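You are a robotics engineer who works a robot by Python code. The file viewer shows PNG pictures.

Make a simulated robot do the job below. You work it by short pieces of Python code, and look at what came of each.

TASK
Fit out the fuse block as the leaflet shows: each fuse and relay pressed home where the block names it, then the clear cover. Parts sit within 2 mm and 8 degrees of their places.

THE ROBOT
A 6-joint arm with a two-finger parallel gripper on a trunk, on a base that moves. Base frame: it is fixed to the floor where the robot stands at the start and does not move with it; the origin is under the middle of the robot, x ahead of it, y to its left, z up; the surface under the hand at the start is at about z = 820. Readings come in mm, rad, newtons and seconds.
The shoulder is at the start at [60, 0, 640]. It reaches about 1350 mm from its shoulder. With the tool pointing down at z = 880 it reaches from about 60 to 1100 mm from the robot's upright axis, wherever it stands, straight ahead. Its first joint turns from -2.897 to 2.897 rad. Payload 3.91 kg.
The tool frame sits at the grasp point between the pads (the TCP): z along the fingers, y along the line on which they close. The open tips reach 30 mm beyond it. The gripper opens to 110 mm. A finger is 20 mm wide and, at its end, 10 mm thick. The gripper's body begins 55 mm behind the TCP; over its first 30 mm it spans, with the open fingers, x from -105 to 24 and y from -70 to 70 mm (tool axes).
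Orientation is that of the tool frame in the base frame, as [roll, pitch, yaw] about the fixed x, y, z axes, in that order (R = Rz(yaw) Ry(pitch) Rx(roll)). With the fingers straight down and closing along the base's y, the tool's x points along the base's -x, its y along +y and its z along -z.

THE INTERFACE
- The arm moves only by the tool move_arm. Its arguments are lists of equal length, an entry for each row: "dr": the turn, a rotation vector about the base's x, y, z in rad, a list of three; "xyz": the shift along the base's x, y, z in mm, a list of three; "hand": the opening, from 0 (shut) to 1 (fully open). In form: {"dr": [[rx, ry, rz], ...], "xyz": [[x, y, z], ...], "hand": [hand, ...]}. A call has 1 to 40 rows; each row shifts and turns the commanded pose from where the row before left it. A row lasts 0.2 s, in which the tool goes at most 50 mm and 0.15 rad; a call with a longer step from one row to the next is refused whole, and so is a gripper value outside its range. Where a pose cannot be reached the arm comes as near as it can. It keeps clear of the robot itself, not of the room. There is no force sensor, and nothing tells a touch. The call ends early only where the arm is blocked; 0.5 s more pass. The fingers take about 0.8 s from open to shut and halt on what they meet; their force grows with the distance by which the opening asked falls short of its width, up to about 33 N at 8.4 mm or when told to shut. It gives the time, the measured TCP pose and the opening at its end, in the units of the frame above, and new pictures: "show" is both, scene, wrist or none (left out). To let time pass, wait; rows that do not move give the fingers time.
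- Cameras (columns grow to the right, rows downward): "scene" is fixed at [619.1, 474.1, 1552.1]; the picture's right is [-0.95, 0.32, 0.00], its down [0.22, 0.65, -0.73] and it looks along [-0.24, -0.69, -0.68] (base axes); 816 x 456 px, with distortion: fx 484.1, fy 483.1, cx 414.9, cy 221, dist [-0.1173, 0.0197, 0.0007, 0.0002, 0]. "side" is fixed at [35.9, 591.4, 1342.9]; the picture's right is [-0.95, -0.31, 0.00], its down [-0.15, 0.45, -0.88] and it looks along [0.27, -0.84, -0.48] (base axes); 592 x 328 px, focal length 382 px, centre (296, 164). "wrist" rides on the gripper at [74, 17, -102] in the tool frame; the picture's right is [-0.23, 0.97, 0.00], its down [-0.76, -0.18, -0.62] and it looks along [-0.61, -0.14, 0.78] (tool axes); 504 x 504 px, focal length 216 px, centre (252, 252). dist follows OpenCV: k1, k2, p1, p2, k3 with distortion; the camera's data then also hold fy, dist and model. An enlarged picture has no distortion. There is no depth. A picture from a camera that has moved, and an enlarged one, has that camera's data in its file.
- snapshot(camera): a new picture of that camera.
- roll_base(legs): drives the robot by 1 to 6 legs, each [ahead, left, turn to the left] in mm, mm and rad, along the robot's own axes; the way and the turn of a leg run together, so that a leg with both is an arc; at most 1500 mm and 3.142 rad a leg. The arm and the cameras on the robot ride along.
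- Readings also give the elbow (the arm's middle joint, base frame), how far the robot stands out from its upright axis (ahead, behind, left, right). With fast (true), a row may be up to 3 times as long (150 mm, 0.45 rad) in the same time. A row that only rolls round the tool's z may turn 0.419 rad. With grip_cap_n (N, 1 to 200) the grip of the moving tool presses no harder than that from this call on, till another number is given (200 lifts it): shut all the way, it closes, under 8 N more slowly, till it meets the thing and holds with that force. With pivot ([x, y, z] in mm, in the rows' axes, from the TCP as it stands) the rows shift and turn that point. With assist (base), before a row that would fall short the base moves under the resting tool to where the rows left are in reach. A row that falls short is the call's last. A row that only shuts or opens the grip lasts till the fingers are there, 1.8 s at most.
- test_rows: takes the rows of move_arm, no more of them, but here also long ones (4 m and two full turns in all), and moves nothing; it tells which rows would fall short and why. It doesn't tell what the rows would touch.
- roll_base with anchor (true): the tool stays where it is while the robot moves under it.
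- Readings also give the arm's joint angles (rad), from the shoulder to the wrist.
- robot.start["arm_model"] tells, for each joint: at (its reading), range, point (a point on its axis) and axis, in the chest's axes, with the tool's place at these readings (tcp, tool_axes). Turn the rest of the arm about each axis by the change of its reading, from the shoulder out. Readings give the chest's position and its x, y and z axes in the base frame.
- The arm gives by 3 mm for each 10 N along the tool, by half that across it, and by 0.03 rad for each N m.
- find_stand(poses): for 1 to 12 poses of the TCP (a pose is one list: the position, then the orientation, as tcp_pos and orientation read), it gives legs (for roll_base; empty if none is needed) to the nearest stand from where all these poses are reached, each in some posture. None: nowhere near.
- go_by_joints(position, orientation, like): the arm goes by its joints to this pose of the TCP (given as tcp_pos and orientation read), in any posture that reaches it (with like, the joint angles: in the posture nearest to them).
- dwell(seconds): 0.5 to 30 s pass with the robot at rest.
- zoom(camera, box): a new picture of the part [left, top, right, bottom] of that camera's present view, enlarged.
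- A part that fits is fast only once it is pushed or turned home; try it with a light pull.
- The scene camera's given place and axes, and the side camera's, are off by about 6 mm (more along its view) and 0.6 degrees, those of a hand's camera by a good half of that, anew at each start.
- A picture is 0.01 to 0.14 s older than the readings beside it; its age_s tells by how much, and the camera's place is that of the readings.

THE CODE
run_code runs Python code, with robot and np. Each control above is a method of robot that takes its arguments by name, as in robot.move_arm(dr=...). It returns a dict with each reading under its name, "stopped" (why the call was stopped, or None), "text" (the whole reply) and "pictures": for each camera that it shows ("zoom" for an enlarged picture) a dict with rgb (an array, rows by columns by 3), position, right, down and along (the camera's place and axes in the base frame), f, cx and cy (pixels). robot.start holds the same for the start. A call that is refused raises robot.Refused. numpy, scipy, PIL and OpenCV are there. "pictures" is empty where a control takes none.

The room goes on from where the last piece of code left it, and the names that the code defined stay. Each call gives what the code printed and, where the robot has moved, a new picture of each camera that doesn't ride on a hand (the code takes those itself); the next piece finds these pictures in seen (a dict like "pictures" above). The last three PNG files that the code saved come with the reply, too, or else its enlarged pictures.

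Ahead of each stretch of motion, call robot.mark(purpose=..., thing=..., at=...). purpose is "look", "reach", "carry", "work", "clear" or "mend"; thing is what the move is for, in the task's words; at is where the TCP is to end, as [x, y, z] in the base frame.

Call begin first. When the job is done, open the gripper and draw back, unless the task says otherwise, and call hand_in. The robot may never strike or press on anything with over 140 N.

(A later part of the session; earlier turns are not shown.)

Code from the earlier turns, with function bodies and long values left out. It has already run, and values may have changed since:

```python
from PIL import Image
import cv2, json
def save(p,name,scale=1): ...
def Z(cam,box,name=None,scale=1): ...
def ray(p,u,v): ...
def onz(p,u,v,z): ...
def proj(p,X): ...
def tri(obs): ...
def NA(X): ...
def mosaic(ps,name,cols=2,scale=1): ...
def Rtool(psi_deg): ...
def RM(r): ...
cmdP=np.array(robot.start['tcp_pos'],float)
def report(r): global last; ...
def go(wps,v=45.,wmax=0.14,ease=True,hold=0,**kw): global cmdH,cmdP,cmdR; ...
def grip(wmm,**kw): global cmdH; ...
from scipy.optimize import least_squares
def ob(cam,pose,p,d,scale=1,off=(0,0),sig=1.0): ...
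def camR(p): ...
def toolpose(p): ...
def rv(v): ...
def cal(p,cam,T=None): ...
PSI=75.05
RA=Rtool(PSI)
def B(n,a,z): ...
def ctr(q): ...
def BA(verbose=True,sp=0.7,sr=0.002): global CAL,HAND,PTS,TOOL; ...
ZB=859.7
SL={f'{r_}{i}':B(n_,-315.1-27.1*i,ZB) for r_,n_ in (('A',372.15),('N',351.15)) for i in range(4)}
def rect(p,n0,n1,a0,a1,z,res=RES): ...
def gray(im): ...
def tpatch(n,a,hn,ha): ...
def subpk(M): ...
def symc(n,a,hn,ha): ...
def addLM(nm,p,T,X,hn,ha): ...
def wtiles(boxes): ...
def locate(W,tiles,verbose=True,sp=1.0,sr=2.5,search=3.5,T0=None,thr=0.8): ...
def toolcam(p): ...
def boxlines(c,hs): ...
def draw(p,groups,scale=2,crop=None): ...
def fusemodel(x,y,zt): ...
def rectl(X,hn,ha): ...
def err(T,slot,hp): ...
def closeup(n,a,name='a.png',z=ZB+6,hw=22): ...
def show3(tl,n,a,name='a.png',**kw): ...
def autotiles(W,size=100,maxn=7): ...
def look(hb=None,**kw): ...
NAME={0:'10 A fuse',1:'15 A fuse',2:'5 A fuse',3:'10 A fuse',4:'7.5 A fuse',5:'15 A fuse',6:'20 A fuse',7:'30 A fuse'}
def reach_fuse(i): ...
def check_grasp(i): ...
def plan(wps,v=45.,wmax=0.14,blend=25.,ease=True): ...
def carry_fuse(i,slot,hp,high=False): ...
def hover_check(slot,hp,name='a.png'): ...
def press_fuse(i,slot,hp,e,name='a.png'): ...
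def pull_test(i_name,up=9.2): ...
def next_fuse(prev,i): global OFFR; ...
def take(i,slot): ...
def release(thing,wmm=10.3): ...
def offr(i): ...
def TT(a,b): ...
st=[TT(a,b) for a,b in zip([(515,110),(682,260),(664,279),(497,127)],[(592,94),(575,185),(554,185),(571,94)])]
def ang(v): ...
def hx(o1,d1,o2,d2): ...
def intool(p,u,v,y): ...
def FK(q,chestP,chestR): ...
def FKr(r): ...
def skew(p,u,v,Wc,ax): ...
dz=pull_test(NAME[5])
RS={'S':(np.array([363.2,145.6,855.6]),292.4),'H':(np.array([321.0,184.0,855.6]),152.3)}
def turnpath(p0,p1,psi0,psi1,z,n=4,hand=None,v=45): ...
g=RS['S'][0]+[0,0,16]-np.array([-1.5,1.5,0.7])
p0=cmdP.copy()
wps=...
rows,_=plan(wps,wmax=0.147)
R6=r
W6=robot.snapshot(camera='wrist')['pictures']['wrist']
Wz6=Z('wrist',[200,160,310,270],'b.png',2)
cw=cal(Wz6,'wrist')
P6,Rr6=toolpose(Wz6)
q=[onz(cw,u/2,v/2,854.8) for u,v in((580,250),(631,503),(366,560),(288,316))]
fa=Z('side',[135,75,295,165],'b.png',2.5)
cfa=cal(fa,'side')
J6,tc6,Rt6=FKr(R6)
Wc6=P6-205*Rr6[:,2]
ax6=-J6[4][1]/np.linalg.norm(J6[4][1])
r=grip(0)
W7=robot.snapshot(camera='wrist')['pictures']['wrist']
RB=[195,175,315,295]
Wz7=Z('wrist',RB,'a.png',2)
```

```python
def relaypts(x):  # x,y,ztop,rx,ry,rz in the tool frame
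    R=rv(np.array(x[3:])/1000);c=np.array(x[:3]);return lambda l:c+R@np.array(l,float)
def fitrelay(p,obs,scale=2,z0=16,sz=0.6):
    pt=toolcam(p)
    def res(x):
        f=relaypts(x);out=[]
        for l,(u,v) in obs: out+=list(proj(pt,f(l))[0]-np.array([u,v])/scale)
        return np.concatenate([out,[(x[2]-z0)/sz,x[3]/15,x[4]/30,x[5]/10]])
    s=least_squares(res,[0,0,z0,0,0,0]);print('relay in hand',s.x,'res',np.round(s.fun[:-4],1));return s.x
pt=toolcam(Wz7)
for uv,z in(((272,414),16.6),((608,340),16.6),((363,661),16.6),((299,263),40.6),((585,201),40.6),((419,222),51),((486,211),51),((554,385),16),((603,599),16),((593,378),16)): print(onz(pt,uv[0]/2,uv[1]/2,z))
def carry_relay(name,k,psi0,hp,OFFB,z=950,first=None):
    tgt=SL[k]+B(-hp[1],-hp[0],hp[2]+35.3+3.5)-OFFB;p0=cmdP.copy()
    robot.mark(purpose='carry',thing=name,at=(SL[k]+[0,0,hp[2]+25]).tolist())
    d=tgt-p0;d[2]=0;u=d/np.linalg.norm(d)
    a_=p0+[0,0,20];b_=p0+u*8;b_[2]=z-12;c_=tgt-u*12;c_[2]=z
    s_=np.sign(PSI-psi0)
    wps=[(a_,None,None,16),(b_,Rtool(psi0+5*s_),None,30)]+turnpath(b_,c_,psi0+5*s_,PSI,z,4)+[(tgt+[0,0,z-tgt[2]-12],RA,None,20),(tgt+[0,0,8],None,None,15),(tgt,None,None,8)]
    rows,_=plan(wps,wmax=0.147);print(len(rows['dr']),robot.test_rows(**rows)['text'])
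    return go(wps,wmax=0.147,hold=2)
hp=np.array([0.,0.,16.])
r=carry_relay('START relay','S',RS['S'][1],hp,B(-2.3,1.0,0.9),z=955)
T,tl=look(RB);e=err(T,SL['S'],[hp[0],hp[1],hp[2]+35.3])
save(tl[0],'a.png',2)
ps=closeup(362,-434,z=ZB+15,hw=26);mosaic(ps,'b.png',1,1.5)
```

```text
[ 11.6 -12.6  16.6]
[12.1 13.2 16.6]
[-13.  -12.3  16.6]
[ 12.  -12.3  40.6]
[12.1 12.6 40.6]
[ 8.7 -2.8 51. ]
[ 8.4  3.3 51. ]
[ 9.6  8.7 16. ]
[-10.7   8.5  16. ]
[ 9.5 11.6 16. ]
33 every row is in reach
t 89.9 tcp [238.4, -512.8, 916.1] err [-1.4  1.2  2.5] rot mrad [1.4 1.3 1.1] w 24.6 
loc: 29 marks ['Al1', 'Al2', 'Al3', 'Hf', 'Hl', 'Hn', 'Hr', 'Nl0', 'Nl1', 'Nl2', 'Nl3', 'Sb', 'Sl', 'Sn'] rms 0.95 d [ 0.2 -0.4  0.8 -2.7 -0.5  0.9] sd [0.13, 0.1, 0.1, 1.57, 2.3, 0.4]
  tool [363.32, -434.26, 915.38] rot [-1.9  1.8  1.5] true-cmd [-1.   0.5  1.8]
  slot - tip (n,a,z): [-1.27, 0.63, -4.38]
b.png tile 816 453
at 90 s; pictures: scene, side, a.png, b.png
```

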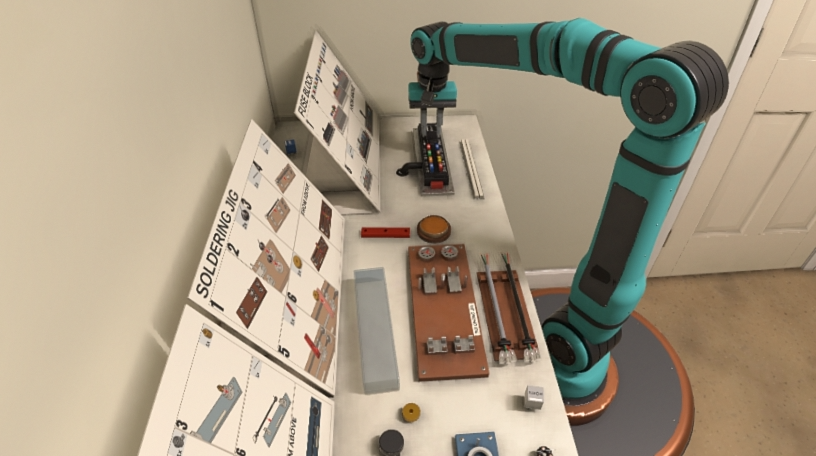

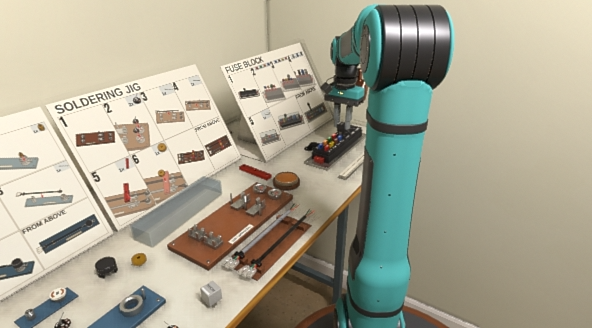

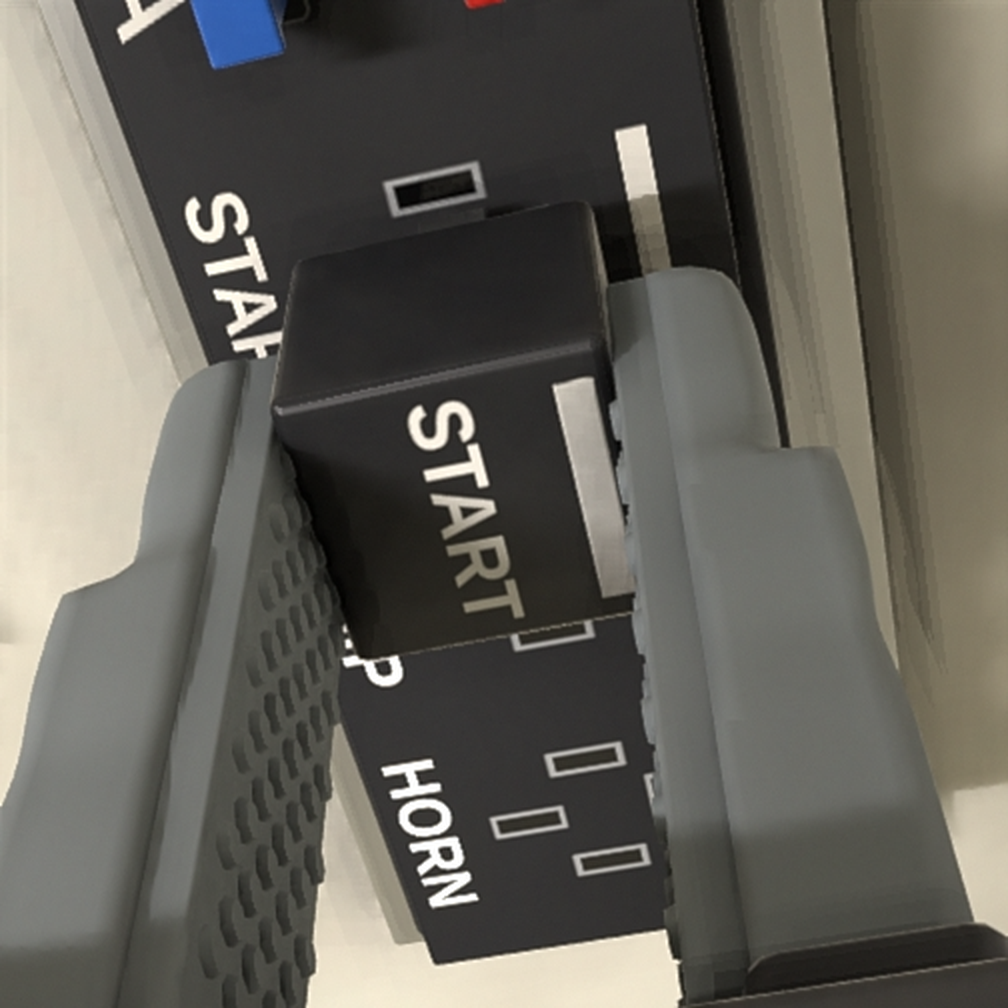

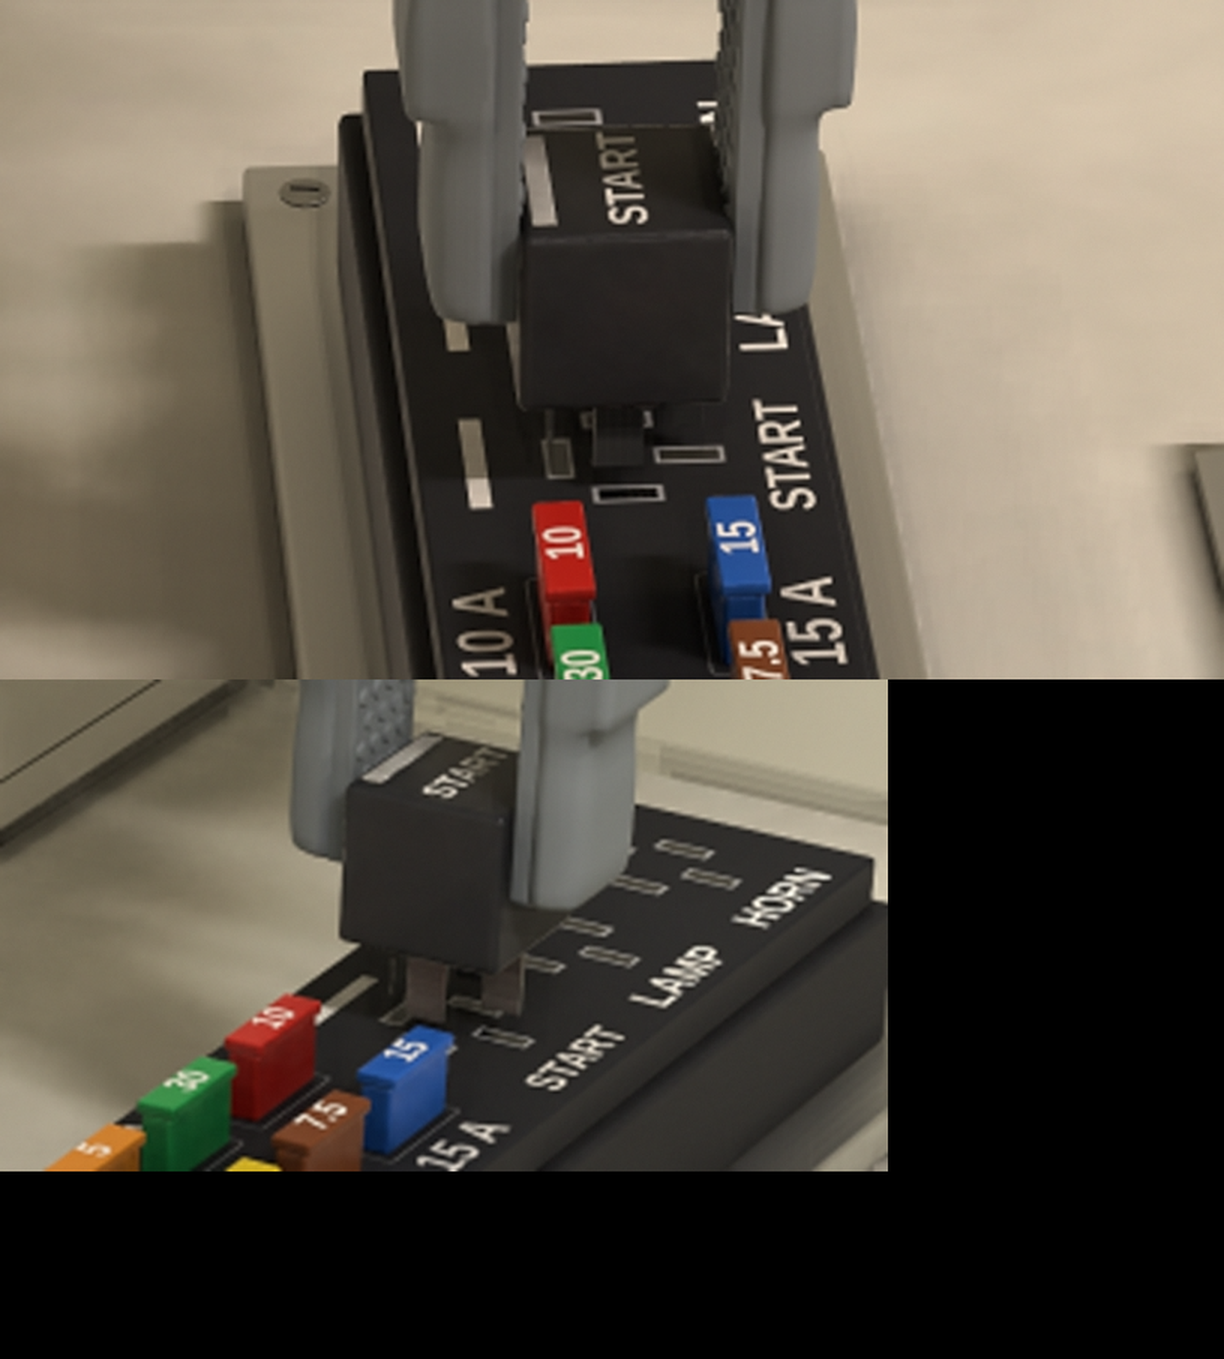

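```python
cw=cal(tl[0],'wrist',T);c_s=cal(ps[0],'scene');c_d=cal(ps[1],'side')
for a,b in(((486,211),(593,465)),((419,222),(643,464)),((554,385),(556,223)),((593,378),(535,225))):
    X,e_=tri([(cw,a[0]/2,a[1]/2),(c_s,b[0]/1.5,b[1]/1.5)]);print(NA(X),e_,T[1].T@(X-T[0]))
print('slot n',NA(onz(c_s,628/1.5,493/1.5,ZB)),NA(onz(cw,435/2,189/2,ZB)),NA(SL['S']))
def relaymodel(x,y,zt):
    L=boxlines([x,y,zt+12.5],[12.8,12.8,12.5])
    for dx,dy,hx_,hy in((8.4,0,0.4,3.15),(-8.4,0,0.4,3.15),(0,-8.4,0.4,3.15),(0,8.0,3.15,0.4)): L+=boxlines([x+dx,y+dy,zt+30.2],[hx_,hy,5.2])
    return L
def inworld(L,T): return [(T[0]+T[1]@a,T[0]+T[1]@b) for a,b in L]
hp=np.array([-0.45,0.15,16.]);L=inworld(relaymodel(*hp),T)
Image.fromarray(draw(tl[0],[(cw,L,(255,255,0))],3,(100,50,360,360))).save('a.png')
Image.fromarray(draw(ps[0],[(c_s,L,(255,255,0))],3,(280,60,560,360))).save('b.png')
Image.fromarray(draw(ps[1],[(c_d,L,(255,255,0))],4,(190,10,420,260))).save('c.png')
e=err(T,SL['S'],[hp[0],hp[1],hp[2]+35.3])
```

```text
[ 366.4 -426.4  863.6] [0.1 0.1] [ 8.   3.1 51.8]
[ 360.2 -426.   863.8] [0.1 0.1] [ 8.4 -3.  51.6]
[ 372.  -424.3  900. ] [0. 0.] [10.   8.7 15.3]
[ 374.7 -424.6  899.7] [0.2 0.2] [ 9.7 11.4 15.7]
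slot n [ 361.9 -425.8  859.7] [ 362.  -425.   859.7] [ 362.  -433.8  859.7]
  slot - tip (n,a,z): [-1.42, 1.08, -4.38]
at 90 s; pictures: a.png, b.png, c.png
```

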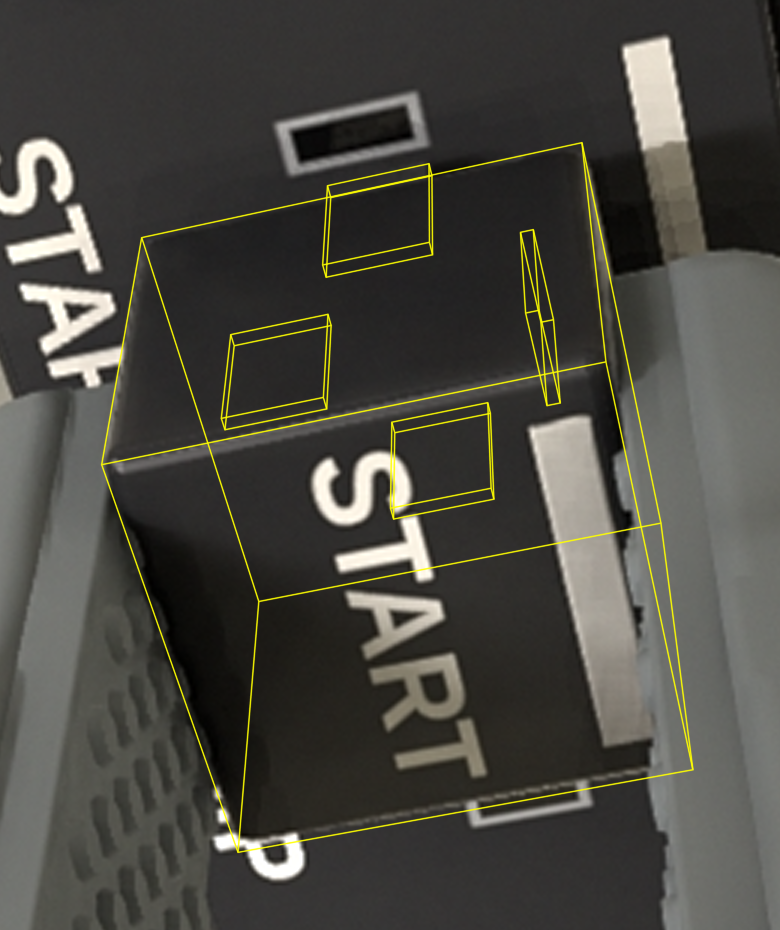

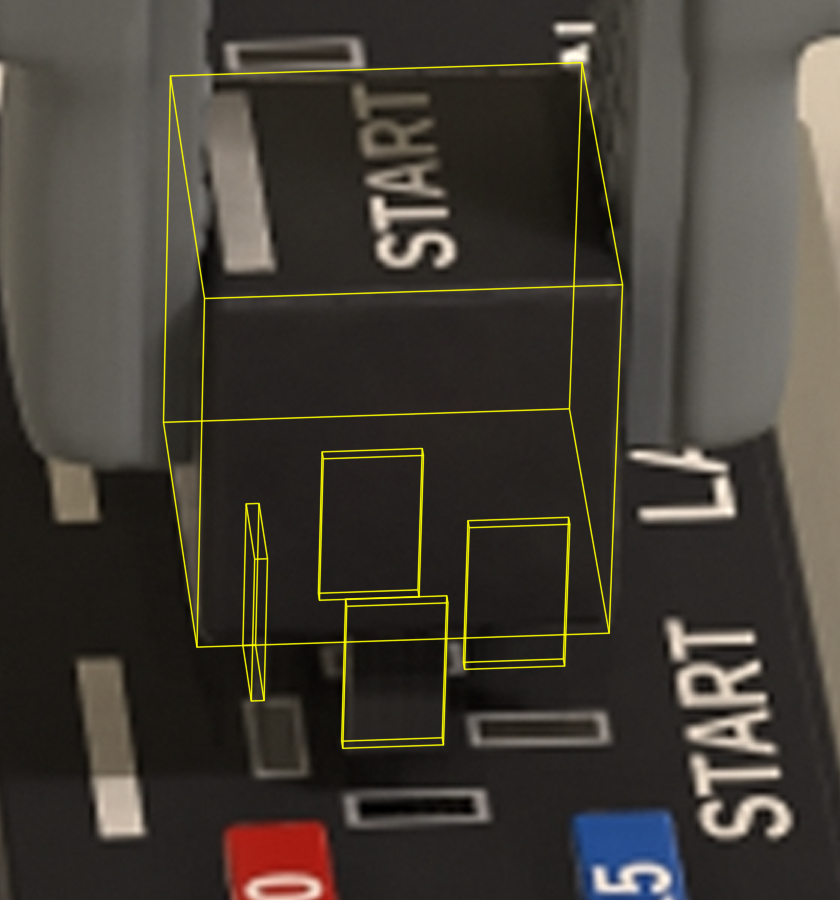

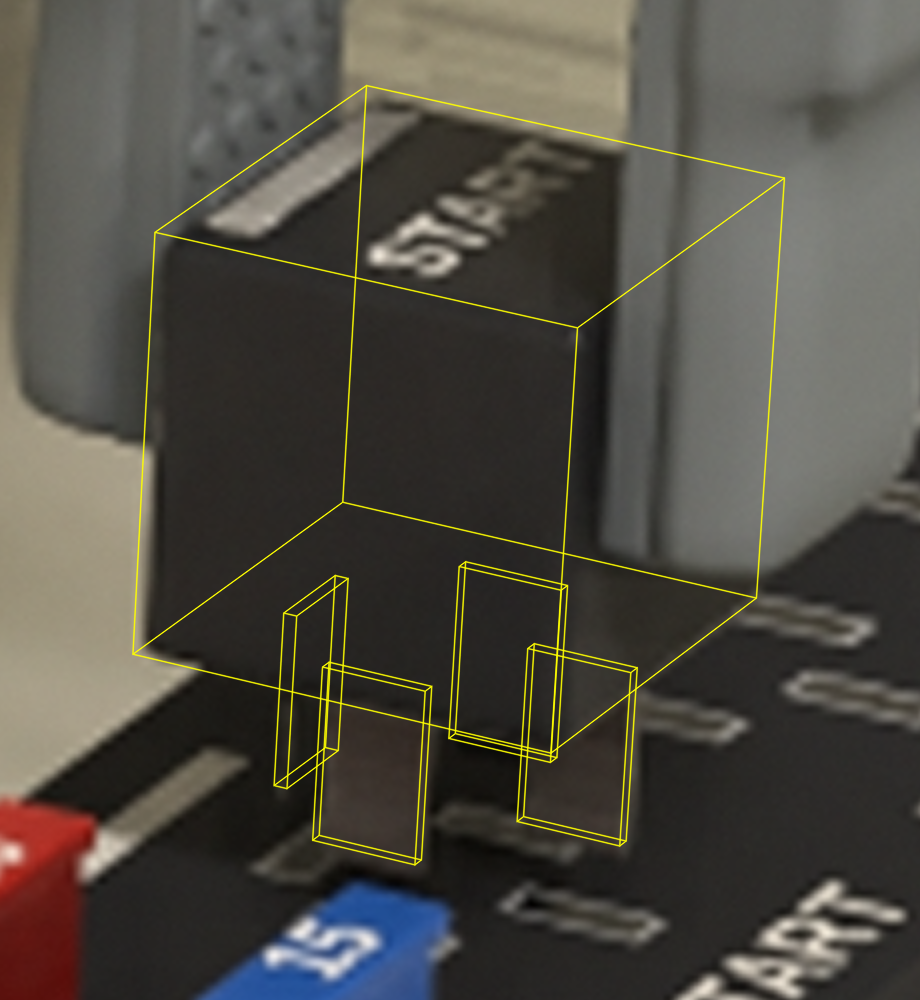

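```python
r=go([(cmdP+B(-1.3,1.1,-2.2),None,None,1.6)],ease=False,hold=1)
T,tl=look(RB);e=err(T,SL['S'],[hp[0],hp[1],hp[2]+35.3])
def relview(T,tl,k,hp,name='a.png',full=True):
    n,a,_=NA(SL[k]);ps=closeup(n,a,z=ZB+15,hw=26);L=inworld(relaymodel(*hp)[:(None if full else 12)],T)
    a_=cv2.resize(draw(tl[0],[(cal(tl[0],'wrist',T),L,(255,255,0))],3,(80,40,380,340)),(904,904))
    b_=np.vstack([cv2.resize(draw(p,[(cal(p,c),L,(255,255,0))],2),(816,452),interpolation=cv2.INTER_AREA) for p,c in zip(ps,('scene','side'))])
    Image.fromarray(np.hstack([a_,b_])).save(name);return ps
ps=relview(T,tl,'S',hp)
```

```text
t 90.7 tcp [238.3, -510.6, 911.9] err [-0.5  2.   0.5] rot mrad [1.4 1.3 1.1] w 24.6 
loc: 29 marks ['Al1', 'Al2', 'Al3', 'Hf', 'Hl', 'Hn', 'Hr', 'Lf', 'Ll', 'Nl0', 'Nl1', 'Nl2', 'Nl3', 'Sb', 'Sl'] rms 0.92 d [-0.2 -0.1 -0.1 -2.7 -1.3  1.2] sd [0.15, 0.1, 0.1, 1.63, 2.65, 0.39]
  tool [361.65, -433.24, 912.45] rot [-1.9  0.5  1.6] true-cmd [-1.3  0.4  1. ]
  slot - tip (n,a,z): [0.18, 0.04, -1.45]
at 91 s; pictures: scene, side, a.png
```

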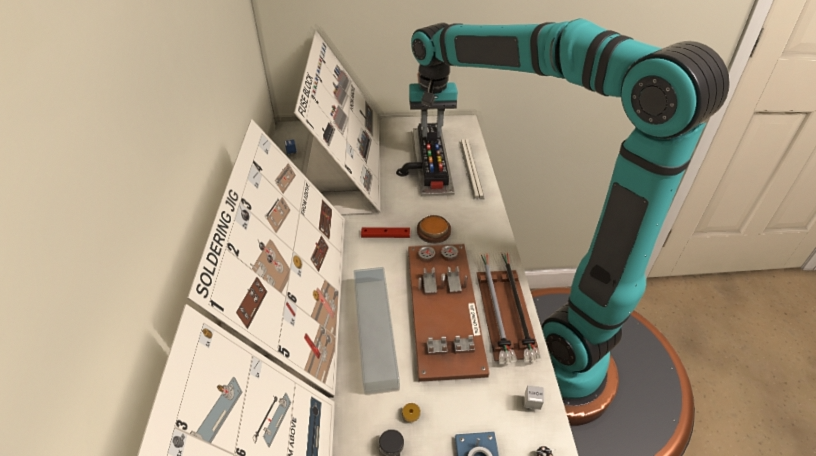

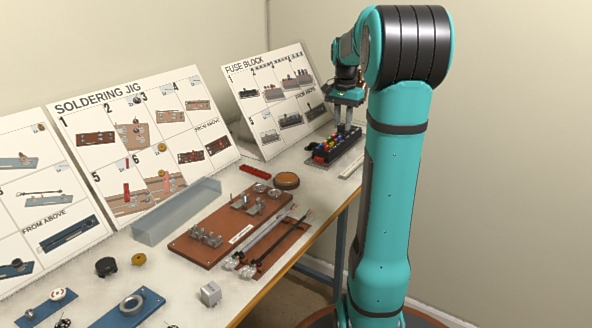

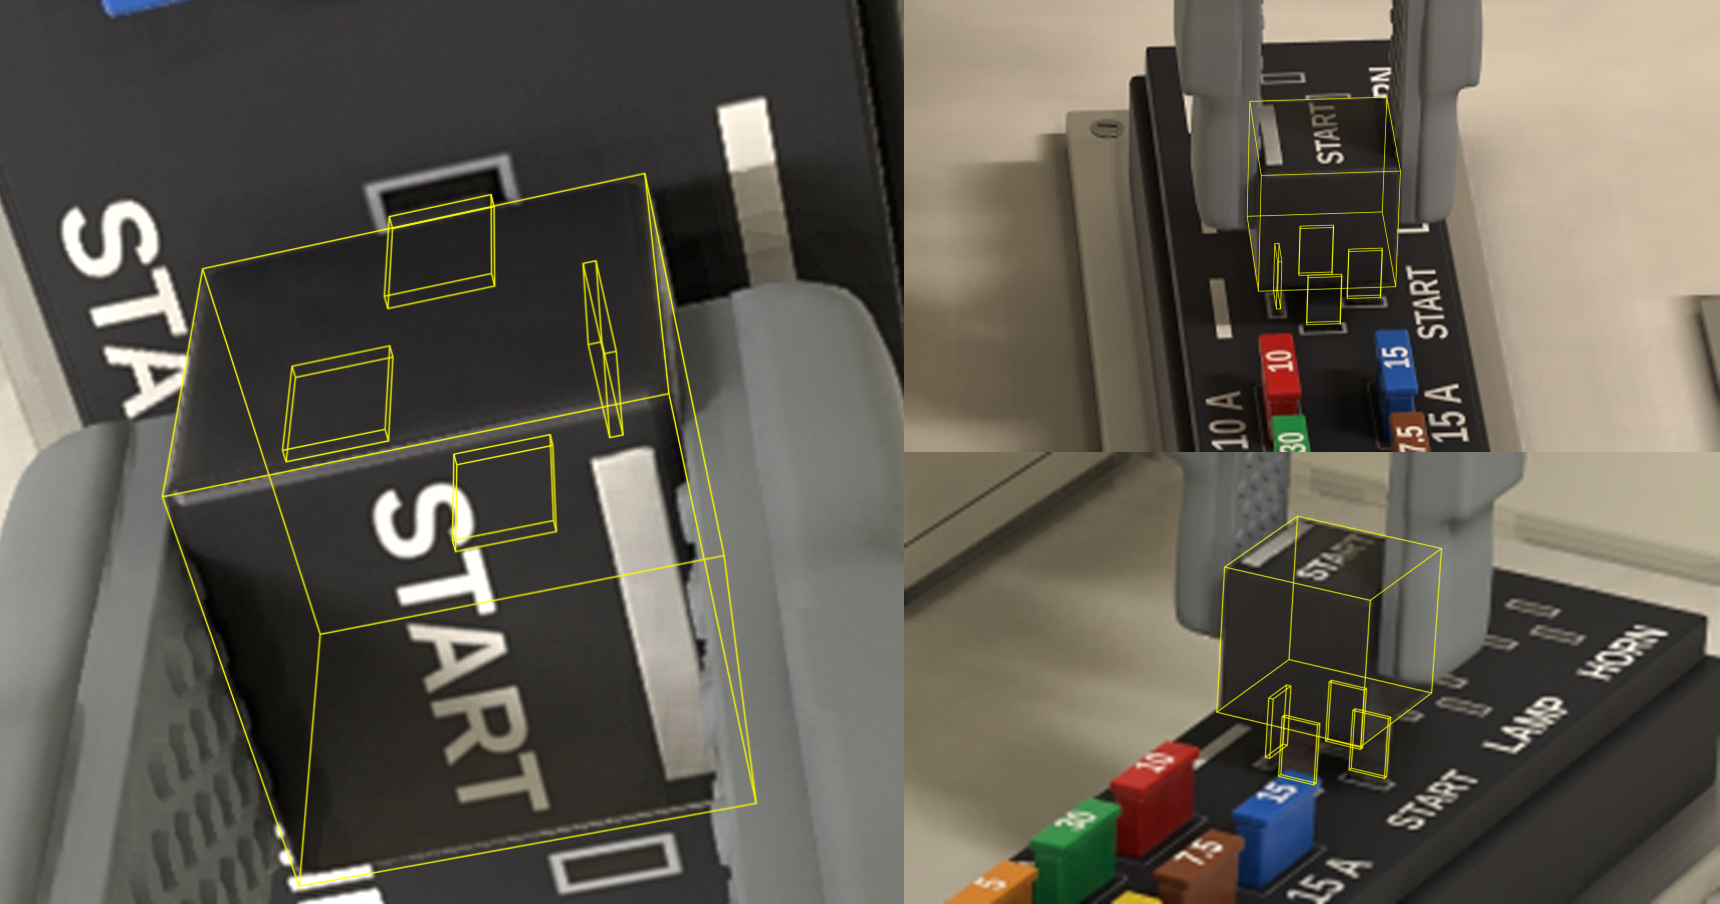

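```python
robot.mark(purpose='work',thing='START relay',at=(SL['S']+[0,0,41]).tolist())
r=go([(cmdP+B(0.1,0,-1.45-10.4-9),None,None,3.)],ease=False,hold=1)
T,tl=look(RB);e=err(T,SL['S'],[hp[0],hp[1],hp[2]+25])
ps=relview(T,tl,'S',hp,full=False)
```

```text
t 92.3 tcp [238.5, -510.6, 900.3] err [-0.4  2.   9.8] rot mrad [-4.3 -0.5 -1.9] w 24.6 
loc: 27 marks ['Al1', 'Al2', 'Al3', 'Hf', 'Hl', 'Hn', 'Hr', 'Lf', 'Ll', 'Lr', 'Nl1', 'Nl2', 'Nl3', 'Sl'] rms 0.78 d [-0.5 -0.5 -0.4 -3.8 -1.2  0.8] sd [0.11, 0.08, 0.1, 1.67, 2.59, 0.4]
  tool [361.88, -432.53, 900.79] rot [-6.3  0.   1. ] true-cmd [-1.2  1.1 10.2]
  slot - tip (n,a,z): [-0.12, -0.52, -0.09]
at 92 s; pictures: scene, side, a.png
```

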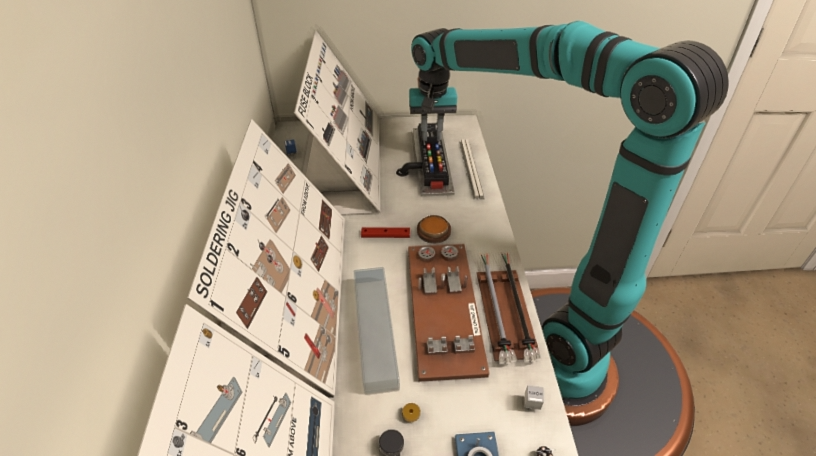

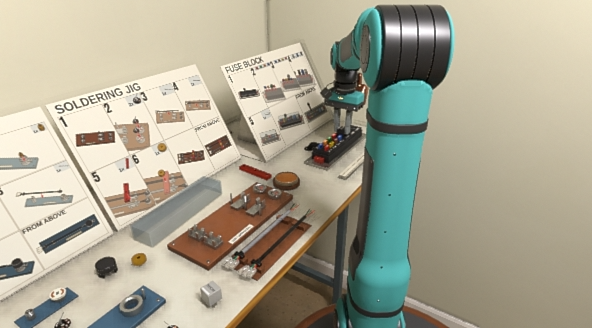

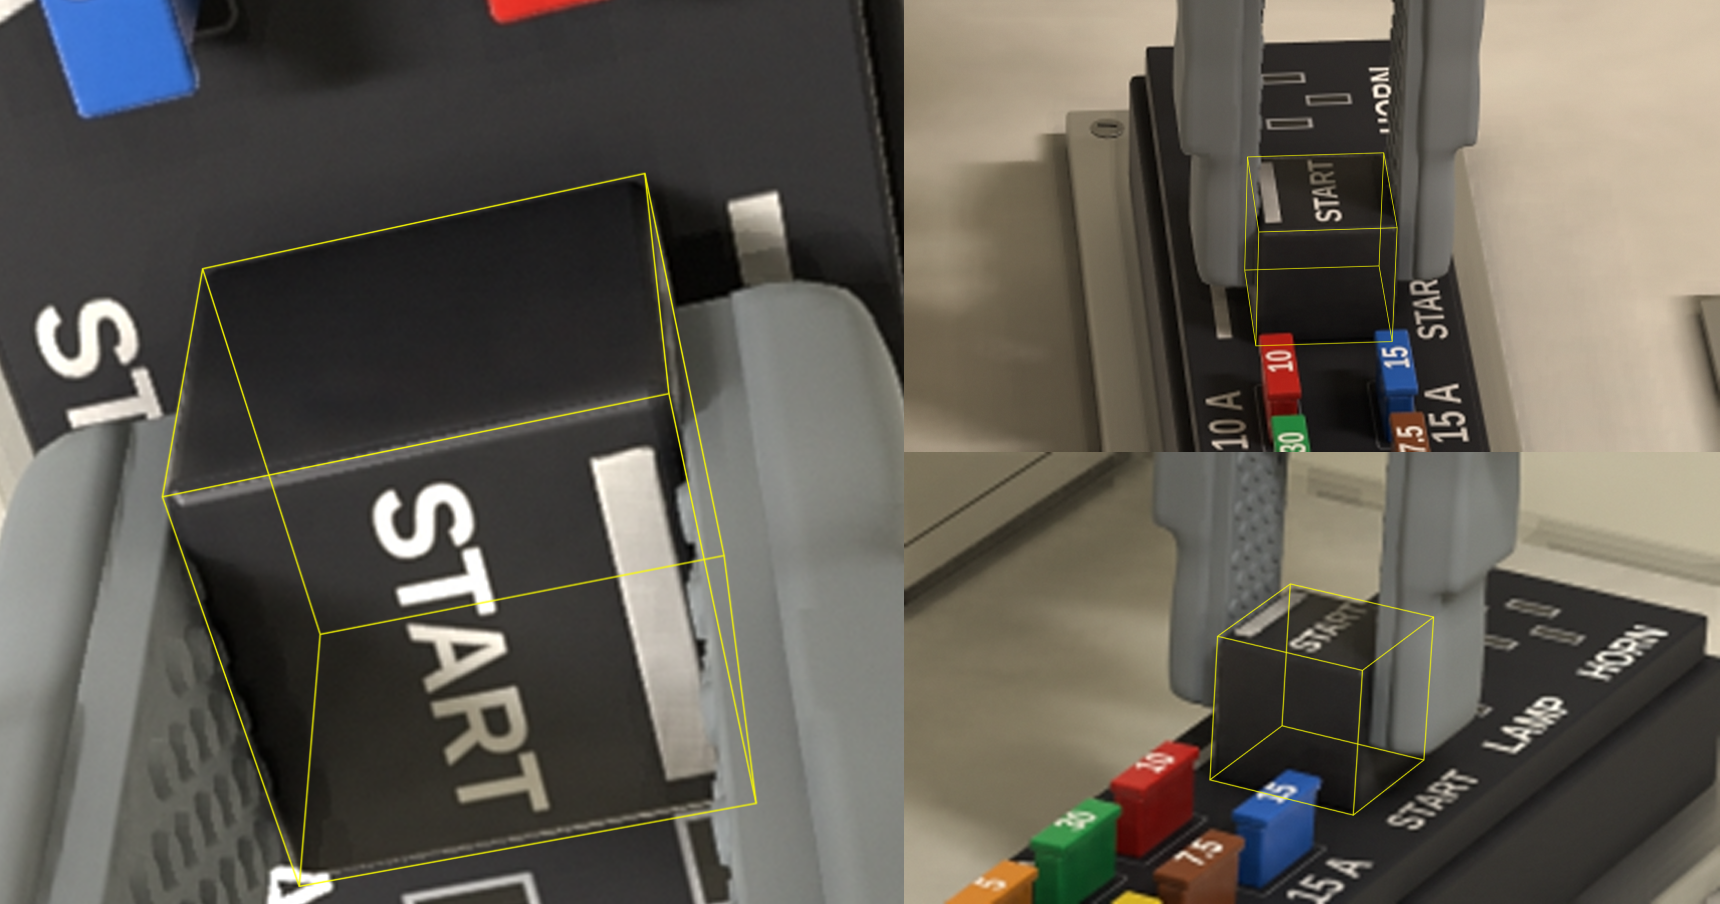

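```python
dz=pull_test('START relay',up=11)
assert dz<1.0
release('START relay',42)
g=RS['H'][0]+[0,0,16]-np.array([-1.5,0.9,0.7]);p0=cmdP.copy()
wps=[(p0+[0,0,20],None,None,16),(p0+B(0,8,38),Rtool(PSI+2),None,25)]+turnpath(p0+B(0,8,38),g+[0,-8,0],PSI+2,RS['H'][1],945,4)+[(g+[0,0,50],None,None,25),(g+[0,0,22],None,None,18),(g,None,None,9)]
rows,_=plan(wps,wmax=0.147);print(len(rows['dr']),robot.test_rows(**rows)['text'])
robot.mark(purpose='reach',thing='HORN relay',at=(RS['H'][0]+[0,0,16]).tolist())
r=go(wps,wmax=0.147,hold=1);print(r['joint angles']);R8=r
Wz8=Z('wrist',RB);print(toolpose(Wz8)[0])
Image.fromarray(draw(Wz8,[(toolcam(Wz8),relaymodel(0,0,16)[:12],(255,255,0))],2)).save('a.png')
fa2=Z('side',[130,90,290,220],'b.png',2.5)
```

```text
t 93.2 tcp [238.5, -510.8, 900.3] err [-0.4  1.8 -1.2] rot mrad [-0.3  2.8  2.1] w 24.6 
  rose under the pull by 0.0
t 93.7 tcp [238.7, -510.7, 902.3] err [-0.2  1.9  0.8] rot mrad [1.6 2.2 2.1] w 41.8 
24 every row is in reach
t 99.7 tcp [323.1, 186.3, 872.2] err [0.6 3.2 1.3] rot mrad [-1.5 -1.5 -3.1] w 41.8 
[-0.621, -0.45, 0.0, 2.316, -0.003, 1.274, 1.108]
[322.9 186.2 873.5]
at 100 s; pictures: scene, side, a.png, b.png
```

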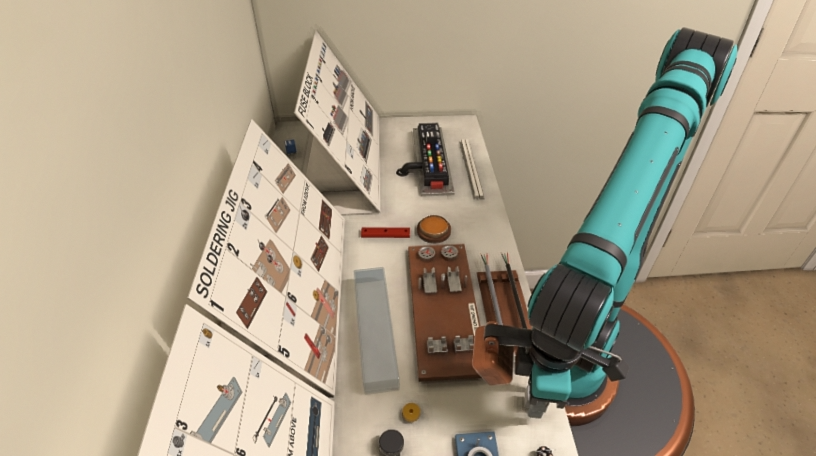

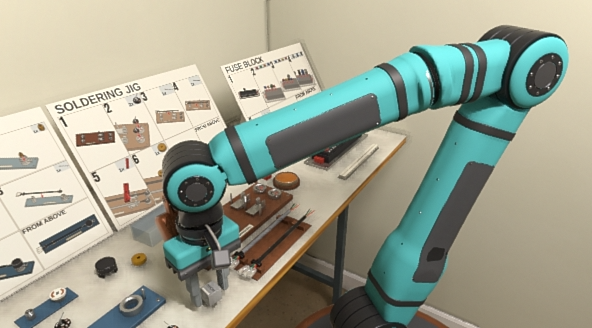

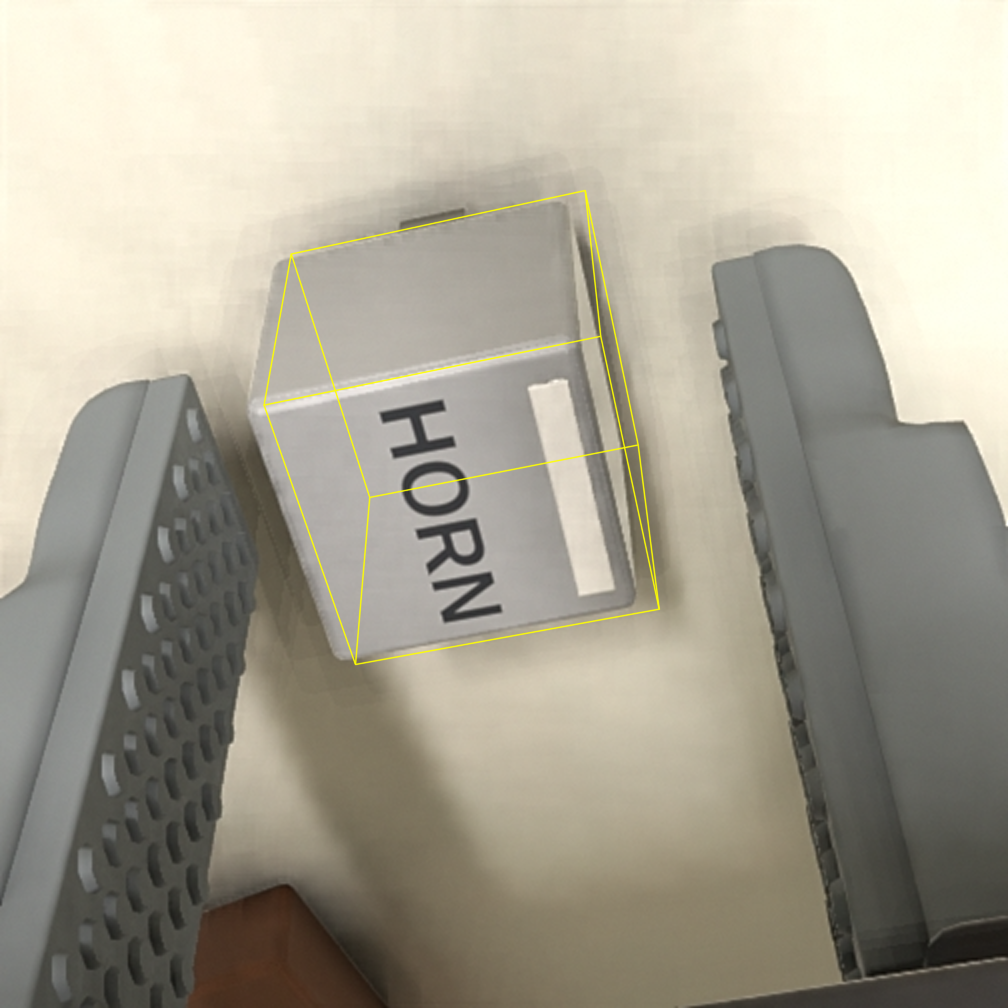

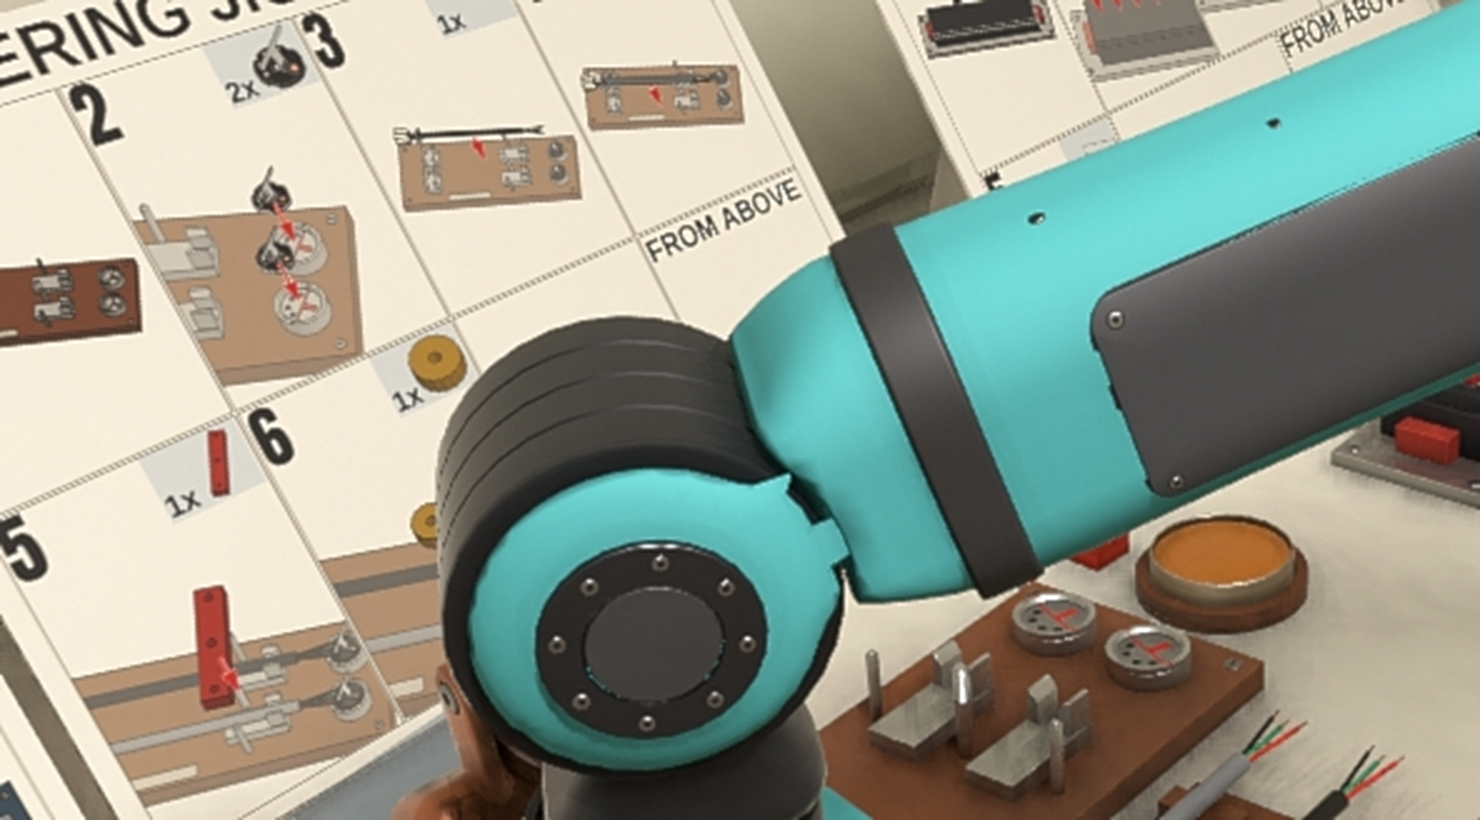

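```python
r=grip(0)
W9=Z('wrist',RB);print(toolpose(W9)[0]);save(W9,'b.png',2)
hp=np.array([-0.5,0.15,16.8])
r=carry_relay('HORN relay','H',RS['H'][1],hp,B(-1.3,0.7,1.3),z=958)
T,tl=look(RB);e=err(T,SL['H'],[hp[0],hp[1],hp[2]+35.3])
ps=relview(T,tl,'H',hp);save(tl[0],'c.png',2)
```

```text
t 100.5 tcp [322.9, 186.5, 871.7] err [0.4 3.4 0.8] rot mrad [-1.5 -1.5 -3.1] w 24.7 
[322.6 186.4 873. ]
25 every row is in reach
t 107.0 tcp [218.9, -580.6, 916.4] err [-1.4  2.4  2.4] rot mrad [ 3.1 -0.2  3.1] w 24.7 
loc: 18 marks ['Hb', 'Hl', 'Lb', 'Lf', 'Ll', 'Ln', 'Lr', 'Ls', 'Nl3', 'Sb', 'Sl'] rms 1.46 d [ 1.  -1.4  0.4  0.3 -1.3 -1.8] sd [0.17, 0.14, 0.19, 2.26, 2.86, 1.15]
  tool [361.25, -504.67, 915.86] rot [ 6.6  2.8 -0.1] true-cmd [-2.   1.8  1.9]
  slot - tip (n,a,z): [0.89, -1.35, -4.06]
at 107 s; pictures: scene, side, b.png, a.png, c.png
```

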